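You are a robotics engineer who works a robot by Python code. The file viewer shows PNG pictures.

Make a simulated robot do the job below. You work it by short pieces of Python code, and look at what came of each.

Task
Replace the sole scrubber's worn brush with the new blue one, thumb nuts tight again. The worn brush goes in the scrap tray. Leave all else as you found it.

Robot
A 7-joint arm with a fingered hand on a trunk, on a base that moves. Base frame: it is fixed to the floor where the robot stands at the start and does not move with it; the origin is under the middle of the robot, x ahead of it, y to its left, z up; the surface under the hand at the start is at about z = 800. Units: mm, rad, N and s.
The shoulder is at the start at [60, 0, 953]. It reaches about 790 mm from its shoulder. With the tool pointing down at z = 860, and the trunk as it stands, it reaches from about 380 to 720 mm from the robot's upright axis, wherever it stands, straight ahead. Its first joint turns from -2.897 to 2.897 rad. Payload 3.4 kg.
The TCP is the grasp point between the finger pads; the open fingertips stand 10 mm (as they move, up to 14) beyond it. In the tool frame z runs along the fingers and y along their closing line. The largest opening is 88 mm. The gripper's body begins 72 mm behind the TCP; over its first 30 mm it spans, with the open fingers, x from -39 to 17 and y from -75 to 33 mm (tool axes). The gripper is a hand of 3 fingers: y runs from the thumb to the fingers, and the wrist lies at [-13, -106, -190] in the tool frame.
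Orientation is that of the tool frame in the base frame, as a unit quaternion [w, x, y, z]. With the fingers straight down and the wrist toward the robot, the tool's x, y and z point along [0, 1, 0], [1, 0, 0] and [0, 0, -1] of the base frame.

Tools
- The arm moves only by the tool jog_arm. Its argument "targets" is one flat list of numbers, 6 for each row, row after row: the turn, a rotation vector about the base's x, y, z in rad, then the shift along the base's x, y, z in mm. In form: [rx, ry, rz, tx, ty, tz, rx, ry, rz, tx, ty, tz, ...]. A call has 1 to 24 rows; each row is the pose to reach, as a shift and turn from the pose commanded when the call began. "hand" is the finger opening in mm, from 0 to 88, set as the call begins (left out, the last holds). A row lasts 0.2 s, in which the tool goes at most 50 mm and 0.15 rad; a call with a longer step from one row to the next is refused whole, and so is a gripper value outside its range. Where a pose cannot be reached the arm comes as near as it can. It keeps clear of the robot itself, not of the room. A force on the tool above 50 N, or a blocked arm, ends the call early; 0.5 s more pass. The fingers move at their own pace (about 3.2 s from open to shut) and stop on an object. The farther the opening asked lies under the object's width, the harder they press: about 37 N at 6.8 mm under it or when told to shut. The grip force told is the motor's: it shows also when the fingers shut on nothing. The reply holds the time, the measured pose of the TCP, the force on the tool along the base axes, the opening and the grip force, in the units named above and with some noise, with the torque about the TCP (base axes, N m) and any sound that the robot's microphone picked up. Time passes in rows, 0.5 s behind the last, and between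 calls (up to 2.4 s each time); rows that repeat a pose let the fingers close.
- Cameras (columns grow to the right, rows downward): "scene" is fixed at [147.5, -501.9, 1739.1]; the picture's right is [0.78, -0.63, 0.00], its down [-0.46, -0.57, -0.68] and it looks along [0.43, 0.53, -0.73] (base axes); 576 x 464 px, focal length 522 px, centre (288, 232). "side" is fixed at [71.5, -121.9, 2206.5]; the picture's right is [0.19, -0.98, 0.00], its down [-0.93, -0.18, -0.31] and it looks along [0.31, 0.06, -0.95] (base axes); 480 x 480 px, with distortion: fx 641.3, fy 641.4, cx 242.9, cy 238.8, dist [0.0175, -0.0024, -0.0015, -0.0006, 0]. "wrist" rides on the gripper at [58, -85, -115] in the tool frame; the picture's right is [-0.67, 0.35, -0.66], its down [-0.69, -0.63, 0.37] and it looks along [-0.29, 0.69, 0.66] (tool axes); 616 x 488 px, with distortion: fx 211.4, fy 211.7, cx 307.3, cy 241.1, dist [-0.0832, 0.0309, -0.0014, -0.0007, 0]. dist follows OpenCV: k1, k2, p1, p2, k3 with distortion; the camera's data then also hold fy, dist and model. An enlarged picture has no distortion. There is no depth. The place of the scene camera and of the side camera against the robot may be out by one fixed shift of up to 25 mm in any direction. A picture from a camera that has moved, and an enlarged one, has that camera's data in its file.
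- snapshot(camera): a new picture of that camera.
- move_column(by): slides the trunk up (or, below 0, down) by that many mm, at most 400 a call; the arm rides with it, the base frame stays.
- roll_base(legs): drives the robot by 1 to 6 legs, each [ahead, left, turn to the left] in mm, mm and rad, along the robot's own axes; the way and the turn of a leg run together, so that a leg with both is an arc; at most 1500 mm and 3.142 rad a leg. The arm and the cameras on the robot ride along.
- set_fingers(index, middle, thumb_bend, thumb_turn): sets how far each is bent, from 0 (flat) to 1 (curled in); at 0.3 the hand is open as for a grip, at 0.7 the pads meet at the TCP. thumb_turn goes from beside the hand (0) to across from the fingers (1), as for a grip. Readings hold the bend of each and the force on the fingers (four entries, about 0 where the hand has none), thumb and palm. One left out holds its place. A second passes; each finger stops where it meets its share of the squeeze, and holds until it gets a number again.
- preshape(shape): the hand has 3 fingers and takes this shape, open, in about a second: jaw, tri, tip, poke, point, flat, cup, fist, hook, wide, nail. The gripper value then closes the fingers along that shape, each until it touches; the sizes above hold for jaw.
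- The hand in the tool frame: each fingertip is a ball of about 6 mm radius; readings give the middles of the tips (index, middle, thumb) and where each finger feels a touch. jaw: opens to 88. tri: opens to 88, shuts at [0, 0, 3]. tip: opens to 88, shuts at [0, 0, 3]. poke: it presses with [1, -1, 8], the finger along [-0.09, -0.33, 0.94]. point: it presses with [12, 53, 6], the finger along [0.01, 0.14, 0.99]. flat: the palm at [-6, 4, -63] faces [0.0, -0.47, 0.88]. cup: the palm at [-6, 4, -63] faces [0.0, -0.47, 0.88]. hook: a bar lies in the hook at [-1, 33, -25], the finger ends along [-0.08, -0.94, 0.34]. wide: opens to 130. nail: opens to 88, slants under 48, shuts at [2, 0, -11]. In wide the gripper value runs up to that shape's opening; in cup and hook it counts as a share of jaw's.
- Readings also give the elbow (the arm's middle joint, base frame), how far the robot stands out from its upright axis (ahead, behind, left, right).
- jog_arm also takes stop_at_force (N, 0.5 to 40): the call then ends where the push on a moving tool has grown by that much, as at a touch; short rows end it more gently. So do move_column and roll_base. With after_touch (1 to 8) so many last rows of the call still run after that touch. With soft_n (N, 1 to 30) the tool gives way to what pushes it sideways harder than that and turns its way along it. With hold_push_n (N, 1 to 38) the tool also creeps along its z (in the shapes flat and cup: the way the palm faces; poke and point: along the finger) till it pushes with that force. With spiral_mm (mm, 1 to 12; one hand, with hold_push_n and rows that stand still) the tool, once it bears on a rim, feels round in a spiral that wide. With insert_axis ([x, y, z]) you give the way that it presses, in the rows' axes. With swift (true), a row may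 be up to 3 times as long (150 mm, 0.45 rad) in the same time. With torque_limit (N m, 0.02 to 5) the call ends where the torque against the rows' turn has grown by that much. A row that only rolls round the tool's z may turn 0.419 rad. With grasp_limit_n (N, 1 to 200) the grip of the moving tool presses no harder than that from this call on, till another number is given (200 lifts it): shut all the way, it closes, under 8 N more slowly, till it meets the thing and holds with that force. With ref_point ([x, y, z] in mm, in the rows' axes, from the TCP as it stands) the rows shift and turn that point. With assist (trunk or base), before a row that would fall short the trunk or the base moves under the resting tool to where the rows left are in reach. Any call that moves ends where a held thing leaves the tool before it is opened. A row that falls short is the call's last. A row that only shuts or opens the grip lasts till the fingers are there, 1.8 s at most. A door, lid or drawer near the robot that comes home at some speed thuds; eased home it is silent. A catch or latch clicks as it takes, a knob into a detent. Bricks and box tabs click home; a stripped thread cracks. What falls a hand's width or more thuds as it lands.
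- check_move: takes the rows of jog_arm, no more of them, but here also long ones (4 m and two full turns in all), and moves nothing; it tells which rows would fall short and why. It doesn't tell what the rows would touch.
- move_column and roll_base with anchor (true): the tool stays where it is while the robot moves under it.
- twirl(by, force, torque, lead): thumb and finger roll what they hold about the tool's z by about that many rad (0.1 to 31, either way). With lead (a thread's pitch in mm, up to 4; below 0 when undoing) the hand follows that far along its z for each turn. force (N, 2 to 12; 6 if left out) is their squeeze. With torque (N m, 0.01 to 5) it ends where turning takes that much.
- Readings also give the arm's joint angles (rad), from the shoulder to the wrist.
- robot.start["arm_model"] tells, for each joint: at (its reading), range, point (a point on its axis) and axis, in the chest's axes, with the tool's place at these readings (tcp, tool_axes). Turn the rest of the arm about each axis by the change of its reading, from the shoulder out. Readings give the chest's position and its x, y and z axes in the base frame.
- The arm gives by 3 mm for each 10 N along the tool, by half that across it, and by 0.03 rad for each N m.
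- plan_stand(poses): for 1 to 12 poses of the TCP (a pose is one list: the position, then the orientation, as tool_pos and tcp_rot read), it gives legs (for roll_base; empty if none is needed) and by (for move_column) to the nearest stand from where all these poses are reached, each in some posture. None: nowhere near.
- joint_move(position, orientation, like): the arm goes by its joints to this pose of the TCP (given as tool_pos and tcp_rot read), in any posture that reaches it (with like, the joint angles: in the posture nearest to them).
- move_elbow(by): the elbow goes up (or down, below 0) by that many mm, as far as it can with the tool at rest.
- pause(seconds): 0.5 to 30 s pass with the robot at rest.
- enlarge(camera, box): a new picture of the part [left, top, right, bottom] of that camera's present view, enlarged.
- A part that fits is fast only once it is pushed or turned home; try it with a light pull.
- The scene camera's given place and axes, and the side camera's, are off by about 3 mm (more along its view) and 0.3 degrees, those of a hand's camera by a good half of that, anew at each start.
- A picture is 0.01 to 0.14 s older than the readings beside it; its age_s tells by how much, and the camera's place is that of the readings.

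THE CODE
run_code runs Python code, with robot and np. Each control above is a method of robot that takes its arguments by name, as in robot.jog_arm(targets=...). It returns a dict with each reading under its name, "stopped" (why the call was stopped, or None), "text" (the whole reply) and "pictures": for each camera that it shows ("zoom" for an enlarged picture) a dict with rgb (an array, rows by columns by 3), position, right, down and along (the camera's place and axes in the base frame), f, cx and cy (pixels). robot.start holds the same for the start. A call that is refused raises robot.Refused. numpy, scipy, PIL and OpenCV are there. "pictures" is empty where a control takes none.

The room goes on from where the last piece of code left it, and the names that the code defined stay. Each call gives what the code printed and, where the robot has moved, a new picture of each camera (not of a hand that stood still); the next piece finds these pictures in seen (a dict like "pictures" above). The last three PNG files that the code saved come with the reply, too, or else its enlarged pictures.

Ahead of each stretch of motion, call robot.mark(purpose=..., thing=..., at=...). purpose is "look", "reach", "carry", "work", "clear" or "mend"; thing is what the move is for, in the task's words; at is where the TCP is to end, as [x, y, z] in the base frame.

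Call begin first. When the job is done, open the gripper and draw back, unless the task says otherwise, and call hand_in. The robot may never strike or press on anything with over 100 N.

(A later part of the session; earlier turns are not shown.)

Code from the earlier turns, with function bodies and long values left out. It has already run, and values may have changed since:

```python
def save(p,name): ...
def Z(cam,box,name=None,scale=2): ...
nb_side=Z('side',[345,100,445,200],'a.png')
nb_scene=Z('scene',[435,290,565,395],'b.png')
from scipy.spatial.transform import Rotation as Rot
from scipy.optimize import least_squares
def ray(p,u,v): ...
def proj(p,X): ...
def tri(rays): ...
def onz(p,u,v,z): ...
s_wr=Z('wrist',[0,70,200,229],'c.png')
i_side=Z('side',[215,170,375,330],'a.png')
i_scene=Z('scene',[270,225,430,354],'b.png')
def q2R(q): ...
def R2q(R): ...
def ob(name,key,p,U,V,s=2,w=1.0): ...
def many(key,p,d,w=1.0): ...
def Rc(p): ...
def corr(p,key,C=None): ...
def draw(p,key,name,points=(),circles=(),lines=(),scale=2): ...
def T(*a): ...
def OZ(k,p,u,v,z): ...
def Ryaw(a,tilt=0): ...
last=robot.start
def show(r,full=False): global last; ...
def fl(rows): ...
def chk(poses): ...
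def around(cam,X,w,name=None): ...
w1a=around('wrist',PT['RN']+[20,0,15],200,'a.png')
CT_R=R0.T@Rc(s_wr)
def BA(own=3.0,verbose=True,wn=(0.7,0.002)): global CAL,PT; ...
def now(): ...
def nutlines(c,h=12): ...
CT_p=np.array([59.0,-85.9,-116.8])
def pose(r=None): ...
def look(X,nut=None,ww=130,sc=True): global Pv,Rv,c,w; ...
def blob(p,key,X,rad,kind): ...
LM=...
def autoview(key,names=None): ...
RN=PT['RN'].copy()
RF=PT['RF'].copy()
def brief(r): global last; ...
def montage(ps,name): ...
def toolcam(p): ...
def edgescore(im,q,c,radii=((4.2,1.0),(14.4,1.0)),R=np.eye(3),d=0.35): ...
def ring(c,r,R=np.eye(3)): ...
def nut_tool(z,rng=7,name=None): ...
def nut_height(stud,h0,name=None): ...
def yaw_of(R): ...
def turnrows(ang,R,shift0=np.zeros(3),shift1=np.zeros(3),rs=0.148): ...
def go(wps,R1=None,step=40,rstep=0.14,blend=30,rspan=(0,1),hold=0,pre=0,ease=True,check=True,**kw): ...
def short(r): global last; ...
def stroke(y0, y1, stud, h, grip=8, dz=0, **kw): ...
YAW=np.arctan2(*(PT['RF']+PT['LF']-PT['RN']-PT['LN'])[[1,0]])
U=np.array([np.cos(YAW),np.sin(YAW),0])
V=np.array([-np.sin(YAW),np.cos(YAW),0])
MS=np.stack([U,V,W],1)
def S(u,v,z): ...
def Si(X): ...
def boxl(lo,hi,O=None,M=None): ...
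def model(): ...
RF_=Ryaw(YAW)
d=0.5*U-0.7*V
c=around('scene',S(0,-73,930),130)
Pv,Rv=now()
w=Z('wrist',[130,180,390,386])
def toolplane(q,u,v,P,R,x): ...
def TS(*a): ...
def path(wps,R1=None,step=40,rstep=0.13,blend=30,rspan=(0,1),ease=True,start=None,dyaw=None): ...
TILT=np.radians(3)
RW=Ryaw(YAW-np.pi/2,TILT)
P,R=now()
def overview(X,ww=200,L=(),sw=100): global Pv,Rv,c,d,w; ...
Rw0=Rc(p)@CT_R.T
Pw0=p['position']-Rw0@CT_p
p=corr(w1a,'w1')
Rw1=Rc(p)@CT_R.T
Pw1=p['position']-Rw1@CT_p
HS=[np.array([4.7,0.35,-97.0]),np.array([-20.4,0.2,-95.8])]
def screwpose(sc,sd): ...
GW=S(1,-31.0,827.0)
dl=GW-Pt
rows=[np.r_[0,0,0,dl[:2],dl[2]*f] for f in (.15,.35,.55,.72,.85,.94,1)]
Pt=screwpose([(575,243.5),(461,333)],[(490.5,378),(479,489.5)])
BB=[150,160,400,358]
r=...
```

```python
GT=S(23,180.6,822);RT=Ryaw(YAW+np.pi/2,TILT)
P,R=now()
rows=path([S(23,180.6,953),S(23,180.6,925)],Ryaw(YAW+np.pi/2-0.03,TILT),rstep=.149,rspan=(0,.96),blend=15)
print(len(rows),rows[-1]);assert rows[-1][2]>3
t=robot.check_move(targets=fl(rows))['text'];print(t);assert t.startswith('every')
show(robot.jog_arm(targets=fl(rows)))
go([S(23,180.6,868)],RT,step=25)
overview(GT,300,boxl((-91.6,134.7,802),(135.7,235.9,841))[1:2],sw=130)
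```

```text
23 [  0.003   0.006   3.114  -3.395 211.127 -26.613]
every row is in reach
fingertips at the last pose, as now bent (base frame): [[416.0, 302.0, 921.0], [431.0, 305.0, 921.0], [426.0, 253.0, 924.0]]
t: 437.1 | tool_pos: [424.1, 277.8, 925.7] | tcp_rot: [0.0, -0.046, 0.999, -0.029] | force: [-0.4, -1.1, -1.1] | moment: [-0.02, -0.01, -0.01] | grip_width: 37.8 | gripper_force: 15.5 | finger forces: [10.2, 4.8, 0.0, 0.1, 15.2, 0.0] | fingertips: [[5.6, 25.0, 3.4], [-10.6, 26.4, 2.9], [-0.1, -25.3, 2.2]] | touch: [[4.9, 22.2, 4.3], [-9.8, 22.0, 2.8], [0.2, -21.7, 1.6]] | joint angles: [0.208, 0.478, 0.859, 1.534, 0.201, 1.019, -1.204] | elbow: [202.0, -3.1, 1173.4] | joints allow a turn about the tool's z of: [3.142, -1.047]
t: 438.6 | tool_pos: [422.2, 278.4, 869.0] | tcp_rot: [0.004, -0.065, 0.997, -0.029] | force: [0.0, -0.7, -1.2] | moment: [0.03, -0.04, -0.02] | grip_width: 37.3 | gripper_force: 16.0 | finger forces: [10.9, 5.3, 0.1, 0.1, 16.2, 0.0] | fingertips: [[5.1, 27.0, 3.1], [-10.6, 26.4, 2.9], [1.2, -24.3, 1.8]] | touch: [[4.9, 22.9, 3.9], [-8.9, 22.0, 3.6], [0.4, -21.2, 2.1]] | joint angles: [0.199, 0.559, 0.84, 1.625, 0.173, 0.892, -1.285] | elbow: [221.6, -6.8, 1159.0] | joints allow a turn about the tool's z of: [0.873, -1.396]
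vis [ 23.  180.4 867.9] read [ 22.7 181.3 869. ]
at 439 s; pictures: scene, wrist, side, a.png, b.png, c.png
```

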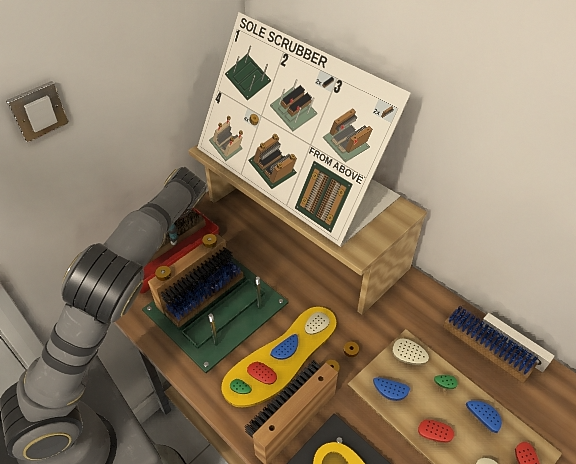

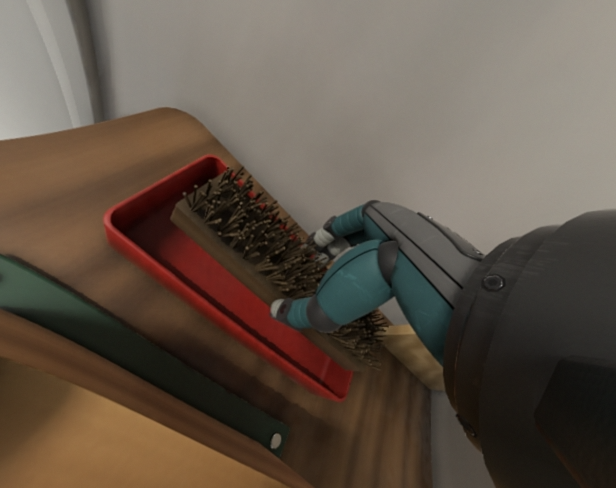

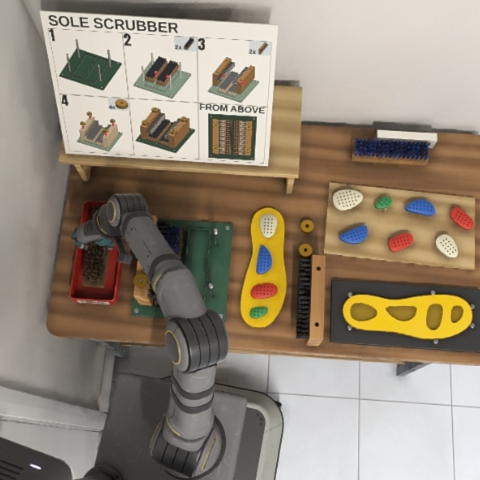

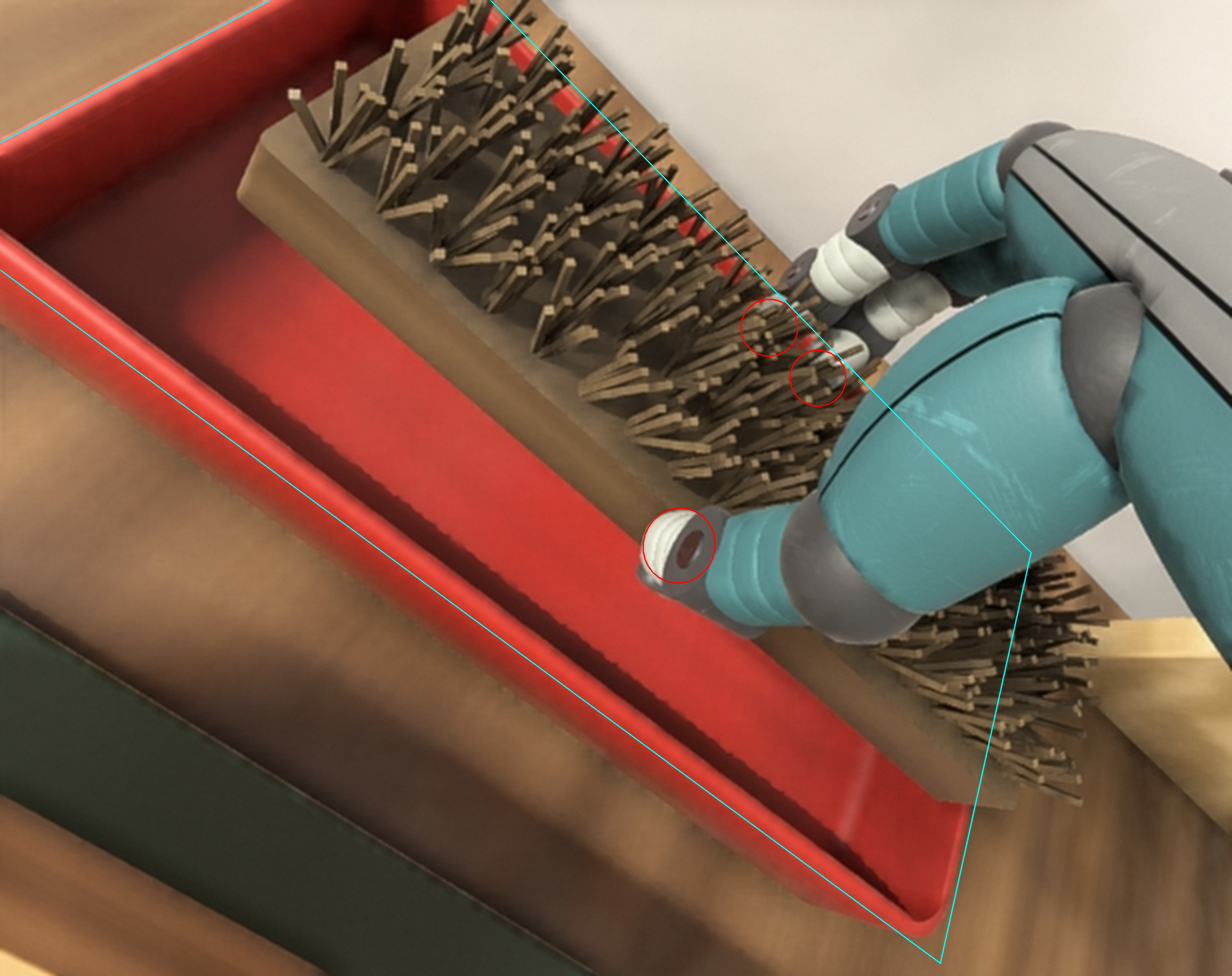

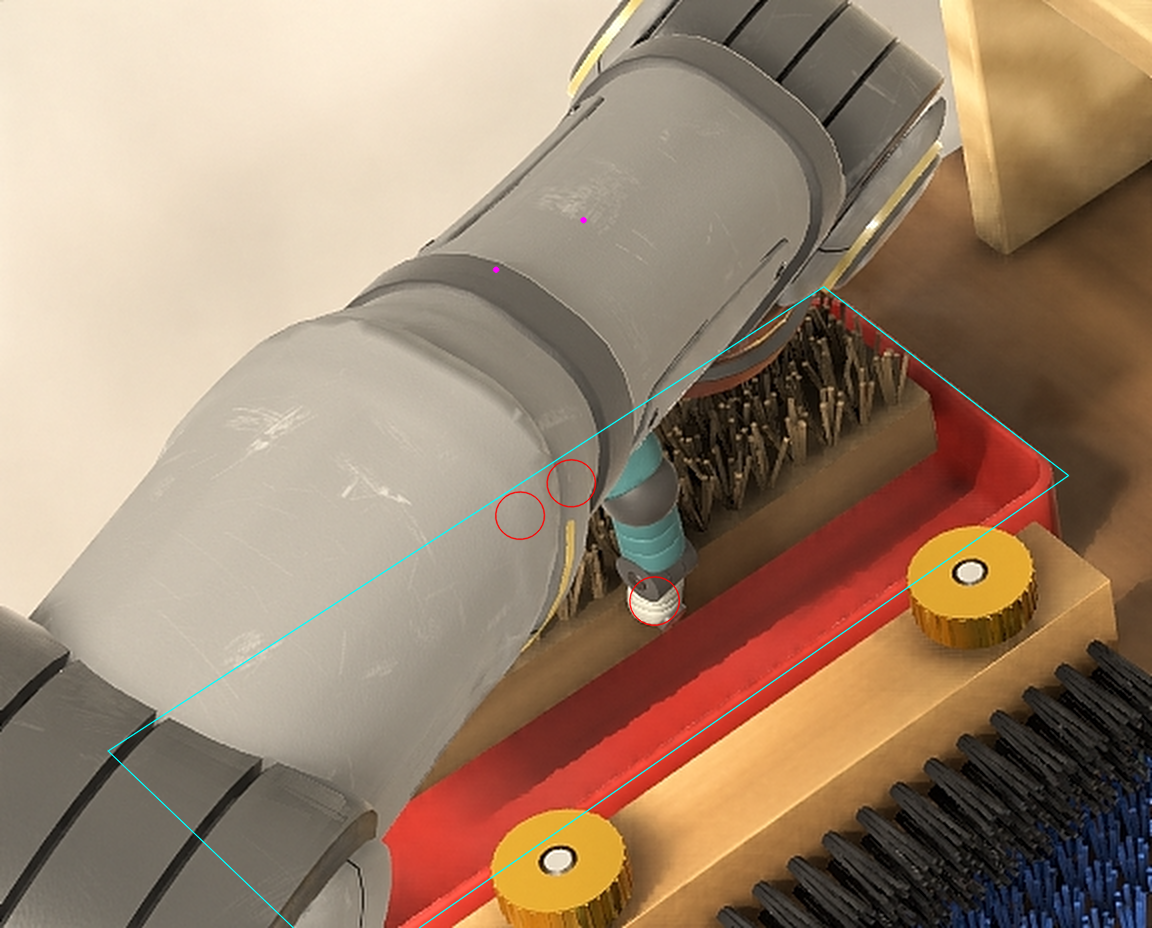

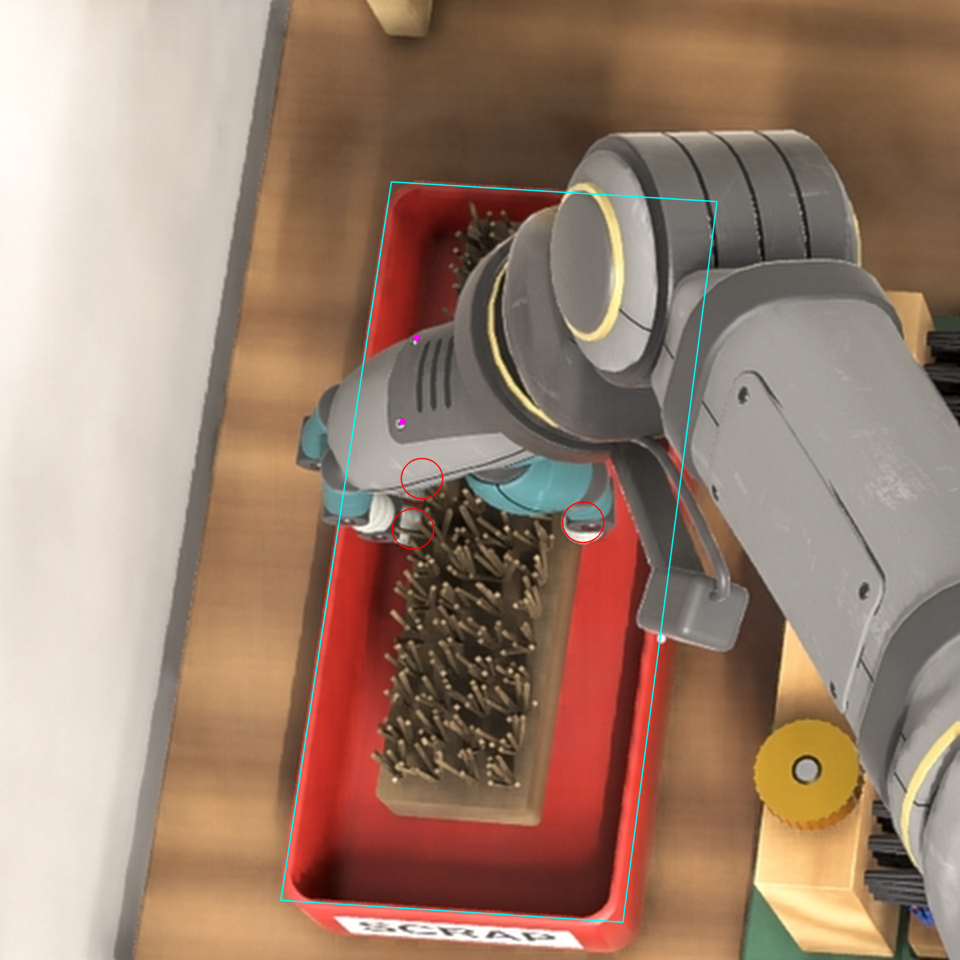

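```python
dl=0.7*V
r=show(robot.jog_arm(targets=fl([np.r_[0,0,0,dl[:2],-z] for z in (6,14,22,30,37,41,44,46,48,50)]),stop_at_force=3))
overview(GT,300,boxl((-91.6,134.7,802),(135.7,235.9,841))[1:2],sw=130)
for n,a in [('top NL',(('side',nb_side,68,548),('scene',nb_scene,91,277))),('top NR',(('side',nb_side,799,591),('scene',nb_scene,812,781))),('bot NL',(('side',nb_side,58,581),('scene',nb_scene,74,326))),('bot NR',(('side',nb_side,777,626),('scene',nb_scene,784,820))),('white NL',(('side',nb_side,310,358),('scene',nb_scene,433,253))),('white NR',(('side',nb_side,882,394),('scene',nb_scene,1017,642))),('white FL',(('side',nb_side,312,286),('scene',nb_scene,475,201))),('shelf',(('side',i_side,500,28),('scene',i_scene,662,328)))]: print(n,T(*a)[0],TS(*a))
print('far L top',Si(OZ('side',nb_side,70,391,821)),'table back',Si(OZ('side',nb_side,100,264,800)),'board',Si(PT['bc1']))
print(last['text'])
```

```text
t: 441.7 | tool_pos: [421.5, 278.9, 822.7] | tcp_rot: [0.003, -0.065, 0.997, -0.028] | force: [0.3, 0.7, 0.3] | moment: [0.02, 0.0, 0.02] | grip_width: 37.1 | gripper_force: 16.1 | finger forces: [9.9, 5.7, 0.1, 0.1, 15.1, 0.0] | fingertips: [[5.6, 24.1, 3.6], [-8.7, 25.5, 3.3], [-1.0, -25.9, 1.7]] | touch: [[4.8, 22.0, 2.6], [-9.9, 21.7, 3.2], [-0.8, -21.4, 2.1]] | joint angles: [0.182, 0.639, 0.812, 1.681, 0.148, 0.775, -1.325] | elbow: [237.0, -7.9, 1148.4] | joints allow a turn about the tool's z of: [0.873, -1.571] | stopped in row 10: the force on the tool changed by as much as was asked; the commanded pose now lies on the row's line, as far along as the tool got
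vis [ 23.3 179.5 822.3] read [ 22.1 181.9 822.7]
top NL [ 761.9 -239.7  819.7] (array([ 294.4, -375.5,  819.7]), array([0.2, 0.2]))
top NR [ 784.8 -417.8  817.7] (array([ 294.6, -555.1,  817.7]), array([0.4, 0.4]))
bot NL [ 762.6 -240.2  799.1] (array([ 295. , -376.1,  799.1]), array([0.1, 0.1]))
bot NR [ 784.  -417.6  800. ] (array([ 293.9, -554.8,  800. ]), array([0.2, 0.2]))
white NL [ 814.9 -289.4  838.2] (array([ 340.7, -431.5,  838.2]), array([0.3, 0.3]))
white NR [ 831. -428.  839.] (array([ 339.2, -571. ,  839. ]), array([0.2, 0.2]))
white FL [ 833.6 -287.1  839.2] (array([ 359.5, -431.6,  839.2]), array([0.1, 0.1]))
shelf [ 618.1 -121.4  984.4] (array([ 166.6, -240. ,  984.4]), array([0.3, 0.3]))
far L top [ 336.6 -375.2  821. ] table back [ 383.7 -385.6  800. ] board [ 232.4 -325.5  806.1]
t: 441.7
tool_pos: [421.5, 278.9, 822.7]
tcp_rot: [0.003, -0.065, 0.997, -0.028]
force: [0.3, 0.7, 0.3]
moment: [0.02, 0.0, 0.02]
grip_width: 37.1
gripper_force: 16.1
shape: jaw
bend: [0.53, 0.52, 0.58, 1.0]
finger forces: [9.9, 5.7, 0.1, 0.1, 15.1, 0.0]
fingertips: [[5.6, 24.1, 3.6], [-8.7, 25.5, 3.3], [-1.0, -25.9, 1.7]]
touch: [[4.8, 22.0, 2.6], [-9.9, 21.7, 3.2], [-0.8, -21.4, 2.1]]
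joint angles: [0.182, 0.639, 0.812, 1.681, 0.148, 0.775, -1.325]
elbow: [237.0, -7.9, 1148.4]
joints allow a turn about the tool's z of: [0.873, -1.571]
trunk travel left (down, up): [-425.0, 165.0]
robot x, y, heading: [1.9, 0.4, 0.001]
stands out: [497.0, 245.0, 337.0, 242.0]
chest position: [0.7, 0.6, 952.5]
chest axes: [[1.0, 0.0, 0.0001], [0.0, 1.0, -0.0008], [-0.0001, 0.0008, 1.0]]
stopped in row 10: the force on the tool changed by as much as was asked; the commanded pose now lies on the row's line, as far along as the tool got
at 442 s; pictures: scene, wrist, side, a.png, b.png, c.png
```

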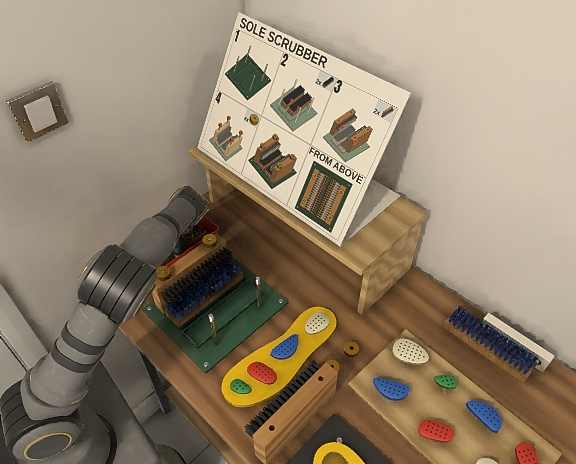

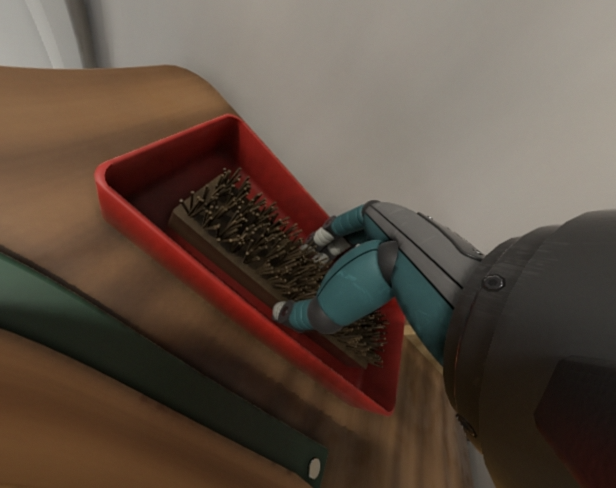

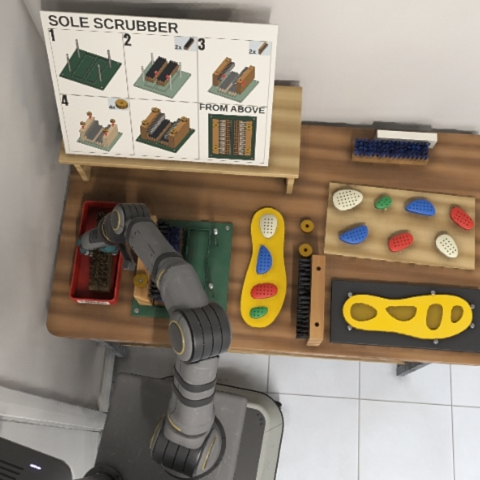

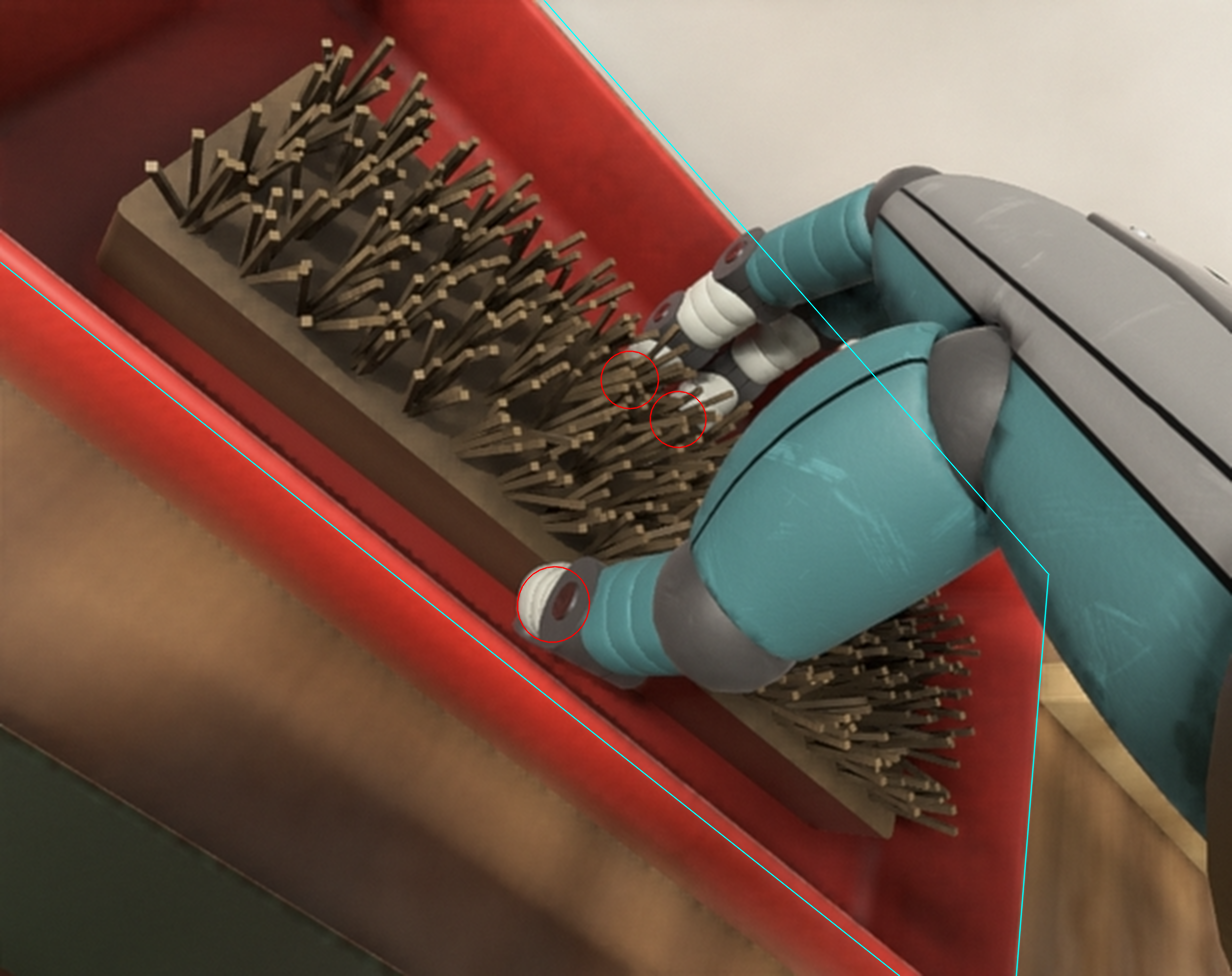

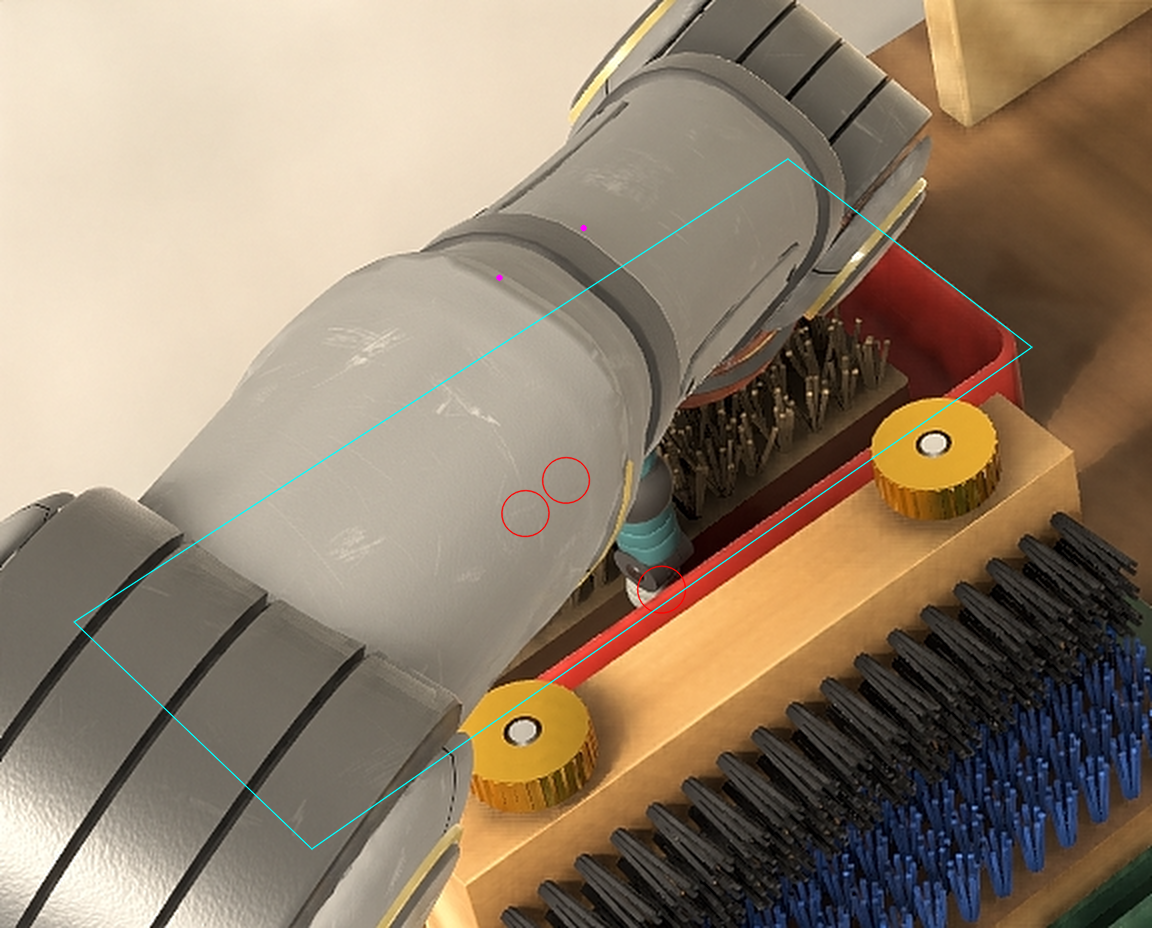

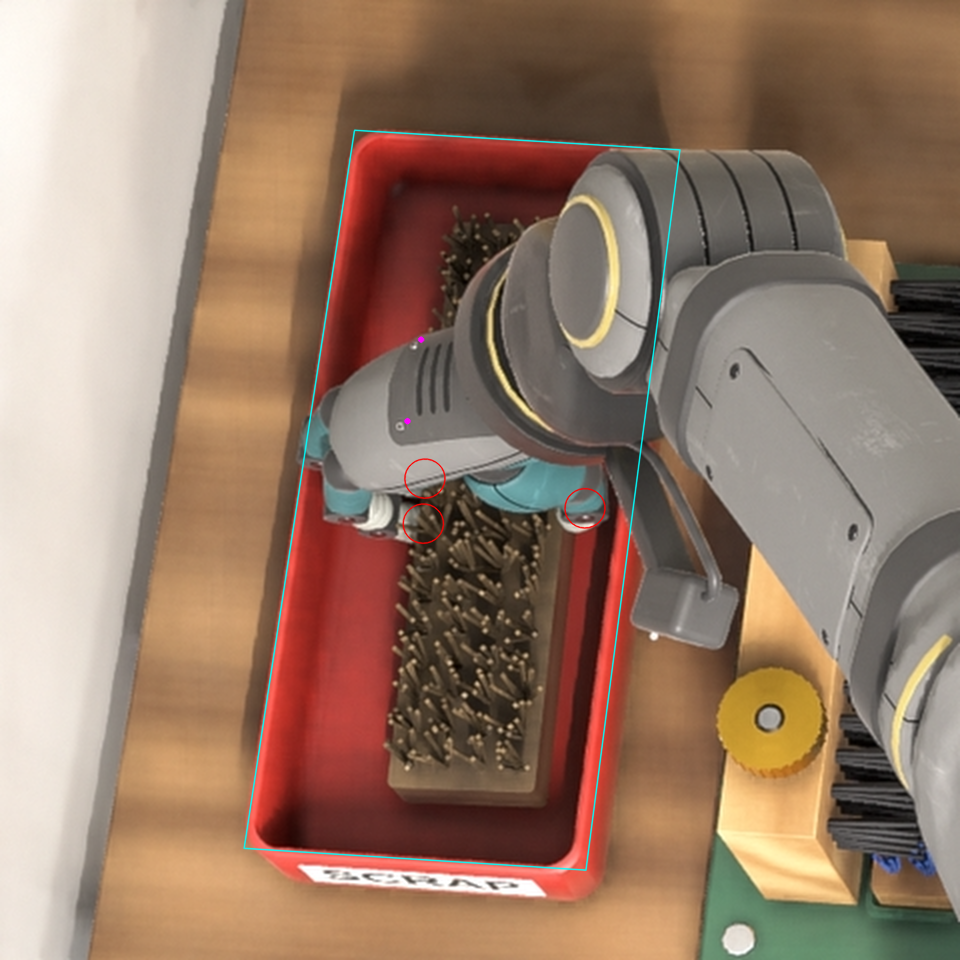

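```python
GE=S(316.8,-405,816);GM=S(288,-440,819.5);RFt=Ryaw(YAW,TILT)
print(GE,GM)
print(robot.plan_stand(poses=[list(map(float,list(p)+R2q(r))) for p,r in [(GE,RF_),(GE+[0,0,70],RF_),(GM,RFt),(GM+[0,0,120],RFt)]])['text'])
ba_side=Z('side',[60,300,240,480],'a.png')
ba_scene=Z('scene',[0,300,204,464],'b.png')
bb_side=Z('side',[230,230,480,480],'c.png')
```

```text
[ 787.869 -266.099  816.   ] [ 763.713 -304.452  819.5  ]
legs: None
by: None
at 442 s; pictures: scene, wrist, side, a.png, b.png, c.png
```

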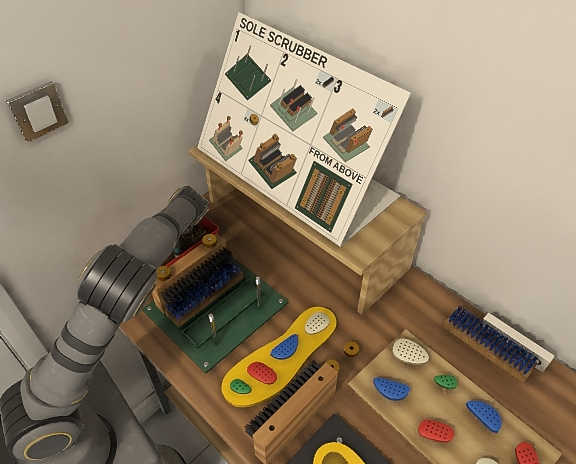

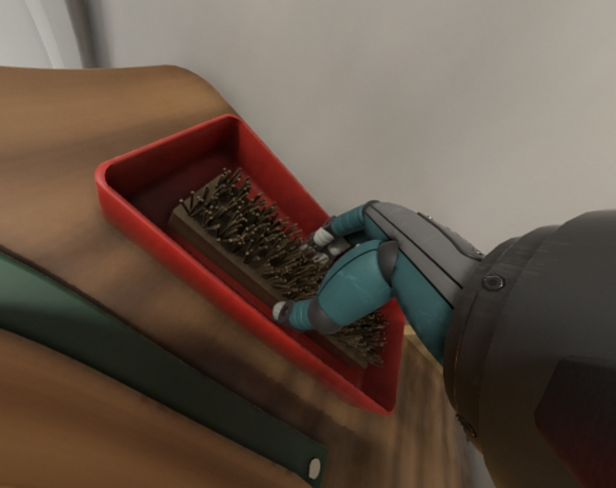

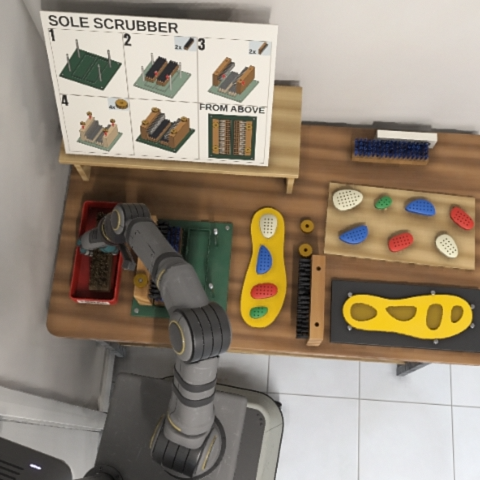

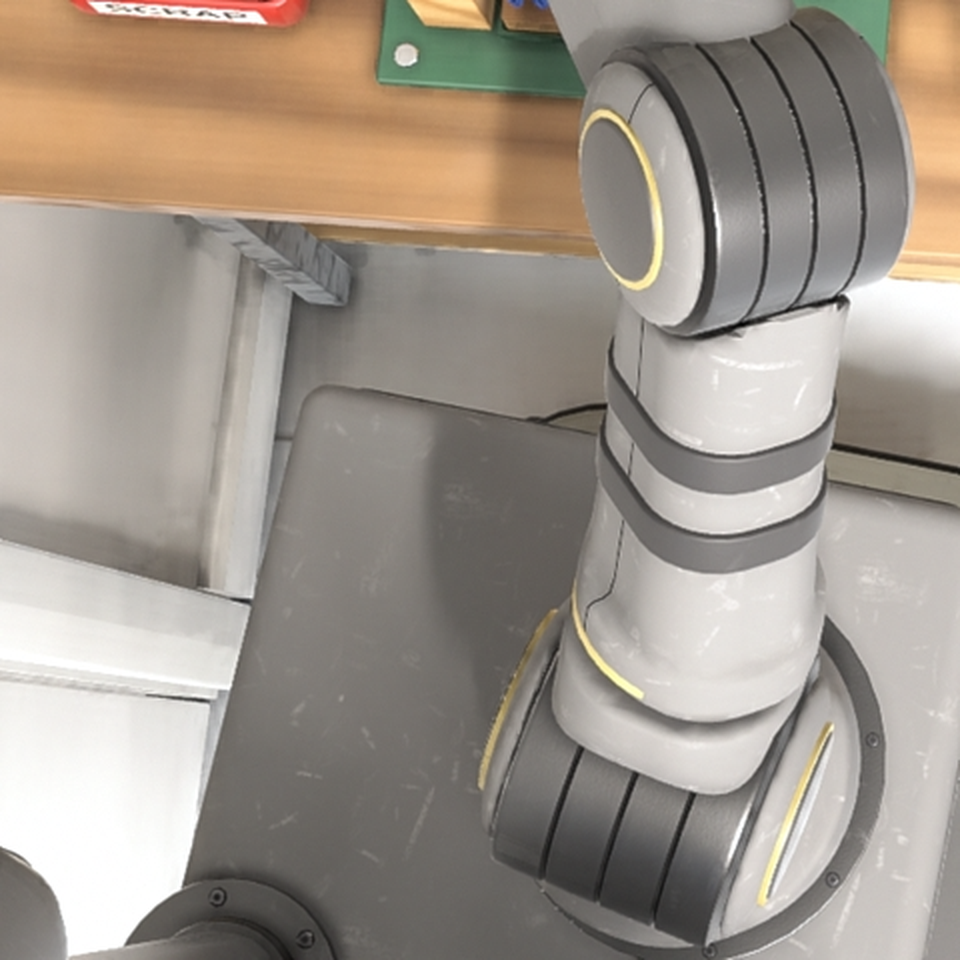

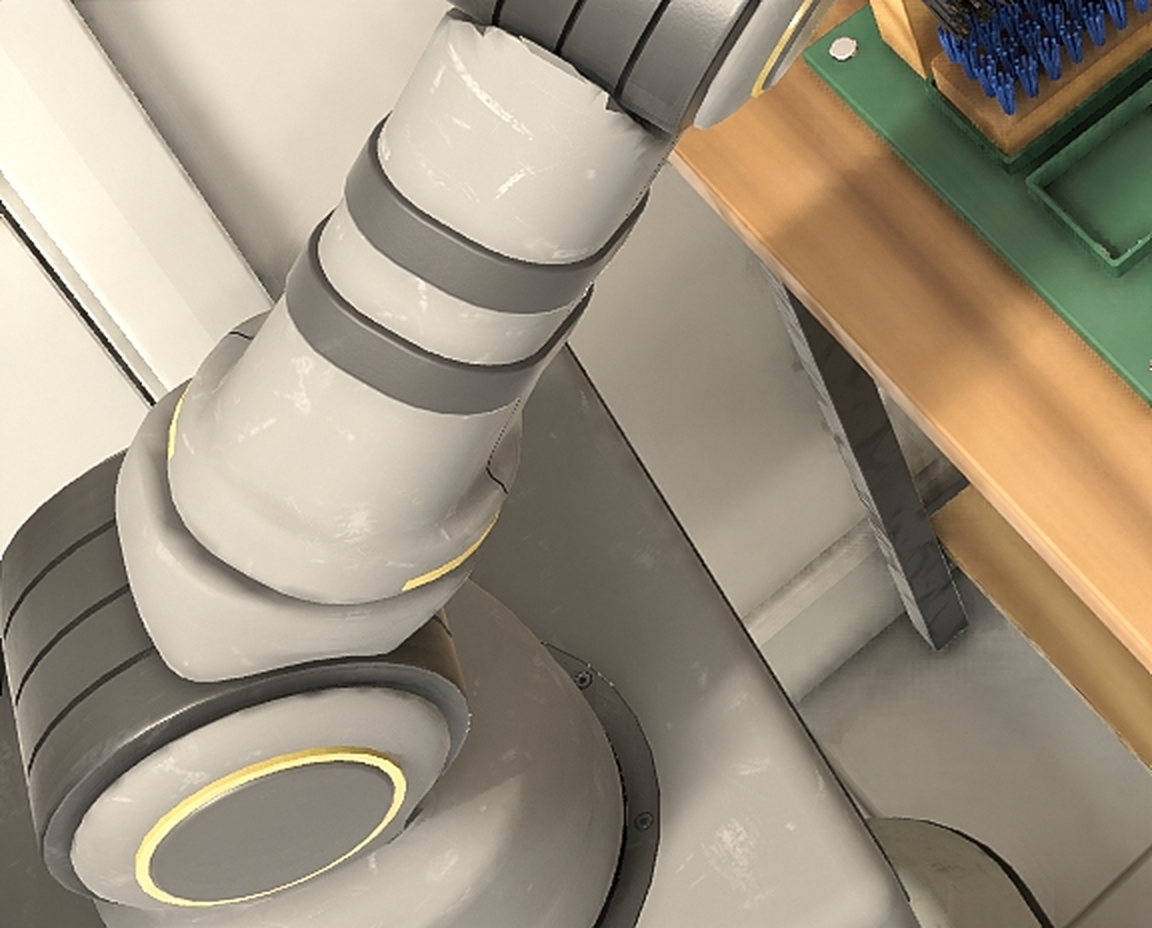

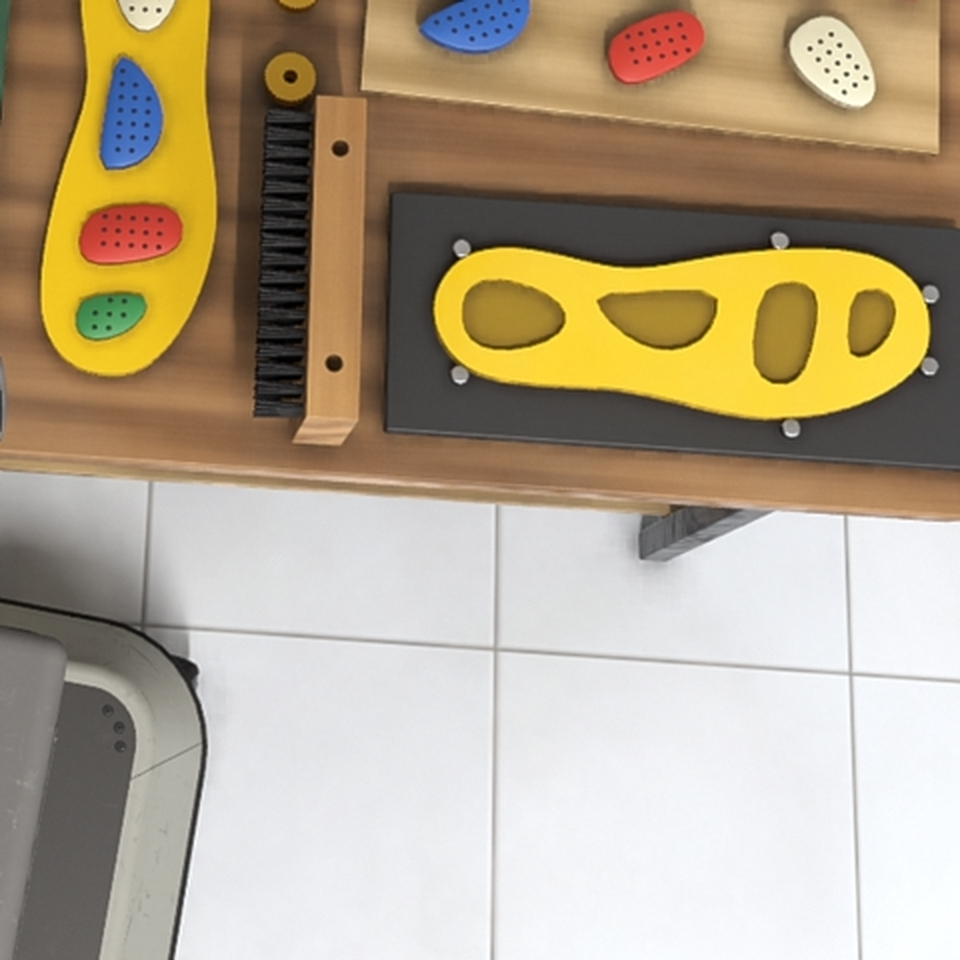

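```python
def line2(a,b,dirv):
    rs=[]
    for k,p,u,v in (a,b):
        o,d=ray(corr(p,k),u/2,v/2);o=o-dirv*(o@dirv);d=d-dirv*(d@dirv);rs.append((o,d/np.linalg.norm(d)))
    return tri(rs)[0].round(1)
print('deck front',line2(('side',ba_side,500,415),('scene',ba_scene,747,630),np.array([0,1.,0])))
for z in (720,760,800): print(z,OZ('side',ba_side,500,415,z),OZ('side',ba_side,305,400,z),OZ('side',bb_side,66,660,z),OZ('scene',ba_scene,747,630,z))
for z in (100,200,300): print('low shelf',z,OZ('side',ba_side,450,252,z)@U,OZ('scene',ba_scene,1050,660,z)@U,'base front',OZ('side',bb_side,60,609,z))
print('legs',OZ('side',ba_side,345,307,0),OZ('side',bb_side,640,559,0),OZ('side',bb_side,640,559,0)@U)
print('table edge u',OZ('side',bb_side,400,484,795)@U)
for ps in ([(GE,RF_)],[(GE,Ryaw(YAW,-.12)),(GM,RFt)],[(GM,RFt)],[(GM,RFt),(GM+[-40,0,90],RFt)]):
    print(robot.plan_stand(poses=[list(map(float,list(p)+R2q(r))) for p,r in ps])['text'])
AM=robot.start['arm_model']
def fk(q):
    Tm=np.eye(4);out=[]
    for i in range(7):
        a=np.array(AM['axis'][i]);p=np.array(AM['point'][i]);out.append((Tm@np.r_[p,1])[:3]);Rm=Rot.from_rotvec(a/np.linalg.norm(a)*(q[i]-AM['at'][i])).as_matrix()
        A=np.eye(4);A[:3,:3]=Rm;A[:3,3]=p-Rm@p;Tm=Tm@A
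    return (Tm@np.r_[AM['tcp'],1])[:3],Tm[:3,:3]@np.array(AM['tool_axes']).T,out
pp=np.array(AM['point']);print(np.linalg.norm(pp[3]-pp[1]),np.linalg.norm(pp[5]-pp[3]))
for b in ([60,-280],[70,-280],[75,-300]):
    print(b,[round(np.linalg.norm(p+r@np.array([-13,-106,-190])-np.array([b[0]+60.6,b[1],953]))) for p,r in [(GE,RF_),(GE,Ryaw(YAW,-.12)),(GE+[0,0,50],Ryaw(YAW,-.12)),(GM,RFt),(GM+[0,0,50],RFt)]])
```

```text
deck front [176.7   0.  768.6]
720 [180.5 116.9 720. ] [170.8 200.  720. ] [ 168.8 -100.9  720. ] [178.3  42.2 720. ]
760 [177.4 110.6 760. ] [167.9 191.5 760. ] [ 166.  -101.3  760. ] [177.   20.9 760. ]
800 [174.3 104.3 800. ] [165.1 183.  800. ] [ 163.1 -101.7  800. ] [175.7  -0.4 800. ]
low shelf 100 349.8391547414257 352.76552550301545 base front [251.9 -82.  100. ]
low shelf 200 335.5405860655096 336.18940132816 base front [243.  -83.6 200. ]
low shelf 300 321.24201738959346 319.600666334063 base front [234.1 -85.2 300. ]
legs [283.9 342.9   0. ] [ 400.1 -572.6    0. ] 324.69624815948947
table edge u 258.48552613044734
legs: None
by: None
legs: [[75.0, -300.0, 0.0]]
by: 0.0
legs: [[75.0, -300.0, 0.0]]
by: 0.0
legs: [[75.0, -300.0, 0.0]]
by: 100.0
262.60635940509894 312.5137116991829
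[60, -280] [566, 544, 549, 555, 563]
[70, -280] [556, 534, 540, 545, 553]
[75, -300] [551, 528, 534, 539, 547]
at 442 s; pictures: scene, wrist, side
```

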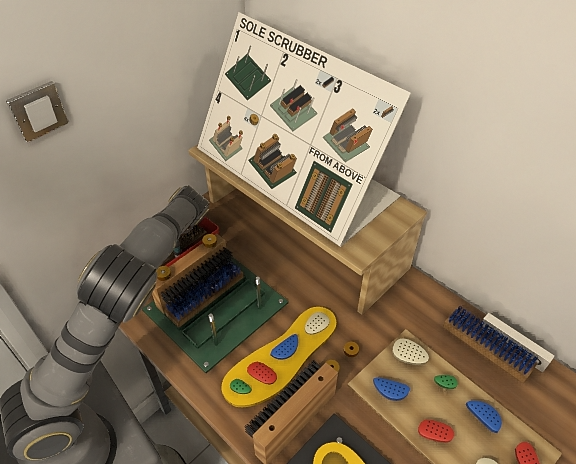

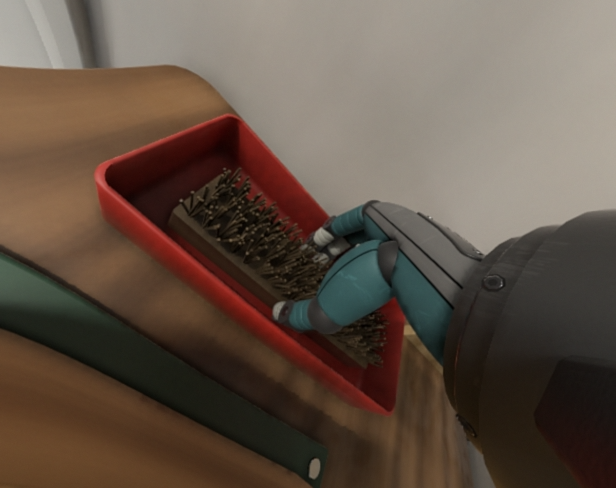

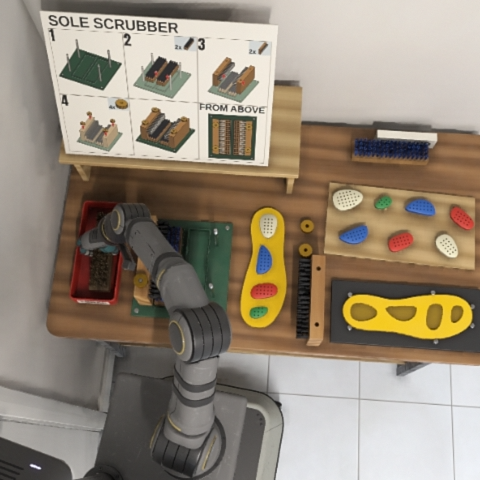

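```python
robot.mark(purpose='clear',thing='worn brush',at=[450,-20,955])
P,R=now()
go([P+[0,0,133],[450,-20,955]],Ryaw(0,-0.06),pre=1,hand=45,rspan=(.22,1),blend=35)
robot.mark(purpose='reach',thing='new blue brush',at=GE.round().tolist())
r=show(robot.roll_base(legs=[[60,-292,float(YAW)]]),True)
print(now()[0])
```

```text
t: 446.5 | tool_pos: [449.0, -17.1, 955.9] | tcp_rot: [0.023, 0.706, 0.708, 0.022] | force: [-0.3, 0.2, 0.0] | moment: [0.0, -0.01, 0.03] | grip_width: 45.7 | gripper_force: 0.1 | finger forces: [0.1, 0.0, 0.0, 0.0, 0.1, 0.0] | fingertips: [[4.7, 29.0, 2.8], [-10.1, 26.7, 3.0], [0.3, -30.3, 2.1]] | joint angles: [0.88, -0.328, 0.661, 2.166, 0.574, 0.592, -0.553] | elbow: [38.9, 61.5, 1205.1] | joints allow a turn about the tool's z of: [2.618, -2.793]
t: 448.6
tool_pos: [525.3, -246.2, 956.9]
tcp_rot: [0.022, 0.658, 0.752, 0.021]
force: [0.4, -0.5, -0.3]
moment: [0.0, 0.04, 0.0]
grip_width: 45.7
gripper_force: 0.2
shape: jaw
bend: [0.49, 0.5, 0.49, 1.0]
finger forces: [0.0, 0.1, 0.0, 0.1, 0.0, 0.1]
fingertips: [[4.7, 29.0, 2.8], [-10.1, 26.7, 3.0], [0.3, -30.3, 2.1]]
joint angles: [0.88, -0.326, 0.661, 2.166, 0.574, 0.592, -0.553]
elbow: [110.0, -225.2, 1208.8]
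trunk travel left (down, up): [-425.0, 165.0]
robot x, y, heading: [78.2, -283.2, 0.133]
stands out: [503.0, 249.0, 259.0, 271.0]
chest position: [77.3, -287.2, 950.6]
chest axes: [[0.9917, 0.1282, 0.0006], [-0.1282, 0.9917, -0.001], [-0.0007, 0.0009, 1.0]]
[ 525.718 -246.214  954.587]
at 449 s; pictures: scene, wrist, side
```

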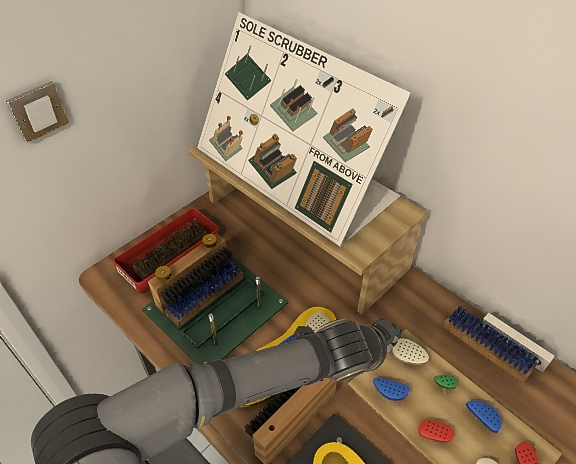

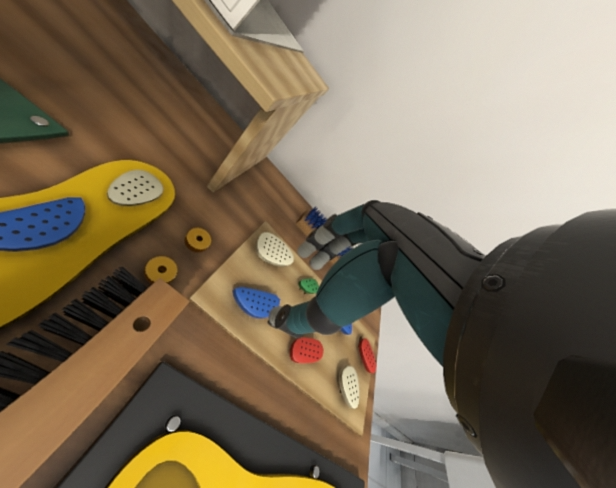

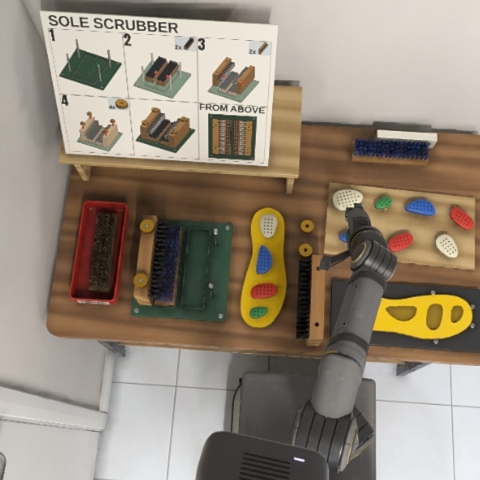

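```python
def resect(names=None,apply=False):
    o=autoview('x',names)
    def res(t): return np.concatenate([(proj(corr(z,'wrist'),PT[n]-t)-[u,v])*w for n,_,z,u,v,w in o]+[t/3])
    s=least_squares(res,np.zeros(3),loss='soft_l1');print('hand is off its reading by (u,v,z)',(MS.T@s.x).round(1),'rms',np.sqrt((s.fun**2).mean()).round(2));return s.x
resect()
RE=Ryaw(YAW,-0.07);GE=S(316.8,-404,815.5)
go([GE+[-60,0,75],GE+[0,0,62],GE+[0,0,42]],RE,hand=56,blend=30)
NBL=boxl((294.5,-555,800),(339.3,-375.5,820.5))
overview(GE,200,NBL[1:2]+boxl((340,-571,800),(359.5,-431.5,839))[1:2],sw=110)
```

```text
iB [ 1.7 -2.3] 0.99
iW [-0.3 -2. ] 0.99
scrFR [0.7 1.1] 1.01
bG [ 2.5 -1.8] 0.76
bR [-0.5 -2.6] 0.84
bB [-0.9 -3.3] 0.9
hand is off its reading by (u,v,z) [-0.6 -0.4  0.2] rms 0.95
t: 451.2 | tool_pos: [789.3, -264.9, 860.1] | tcp_rot: [0.024, 0.661, 0.749, 0.026] | force: [0.3, 0.6, 0.1] | moment: [-0.02, -0.01, 0.0] | grip_width: 55.0 | gripper_force: 0.0 | finger forces: [0.0, 0.1, 0.1, 0.1, 0.1, 0.0] | fingertips: [[5.3, 34.0, 2.8], [-10.3, 34.1, 2.7], [0.8, -34.9, 1.9]] | joint angles: [0.41, 0.965, 0.56, 0.913, -0.503, 0.654, 0.059] | elbow: [362.4, -328.9, 1077.5] | joints allow a turn about the tool's z of: [0.873, -0.524]
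vis [ 318.2 -403.8  859.9] read [ 318.4 -404.   860.1]
at 451 s; pictures: scene, wrist, side, a.png, b.png, c.png
```

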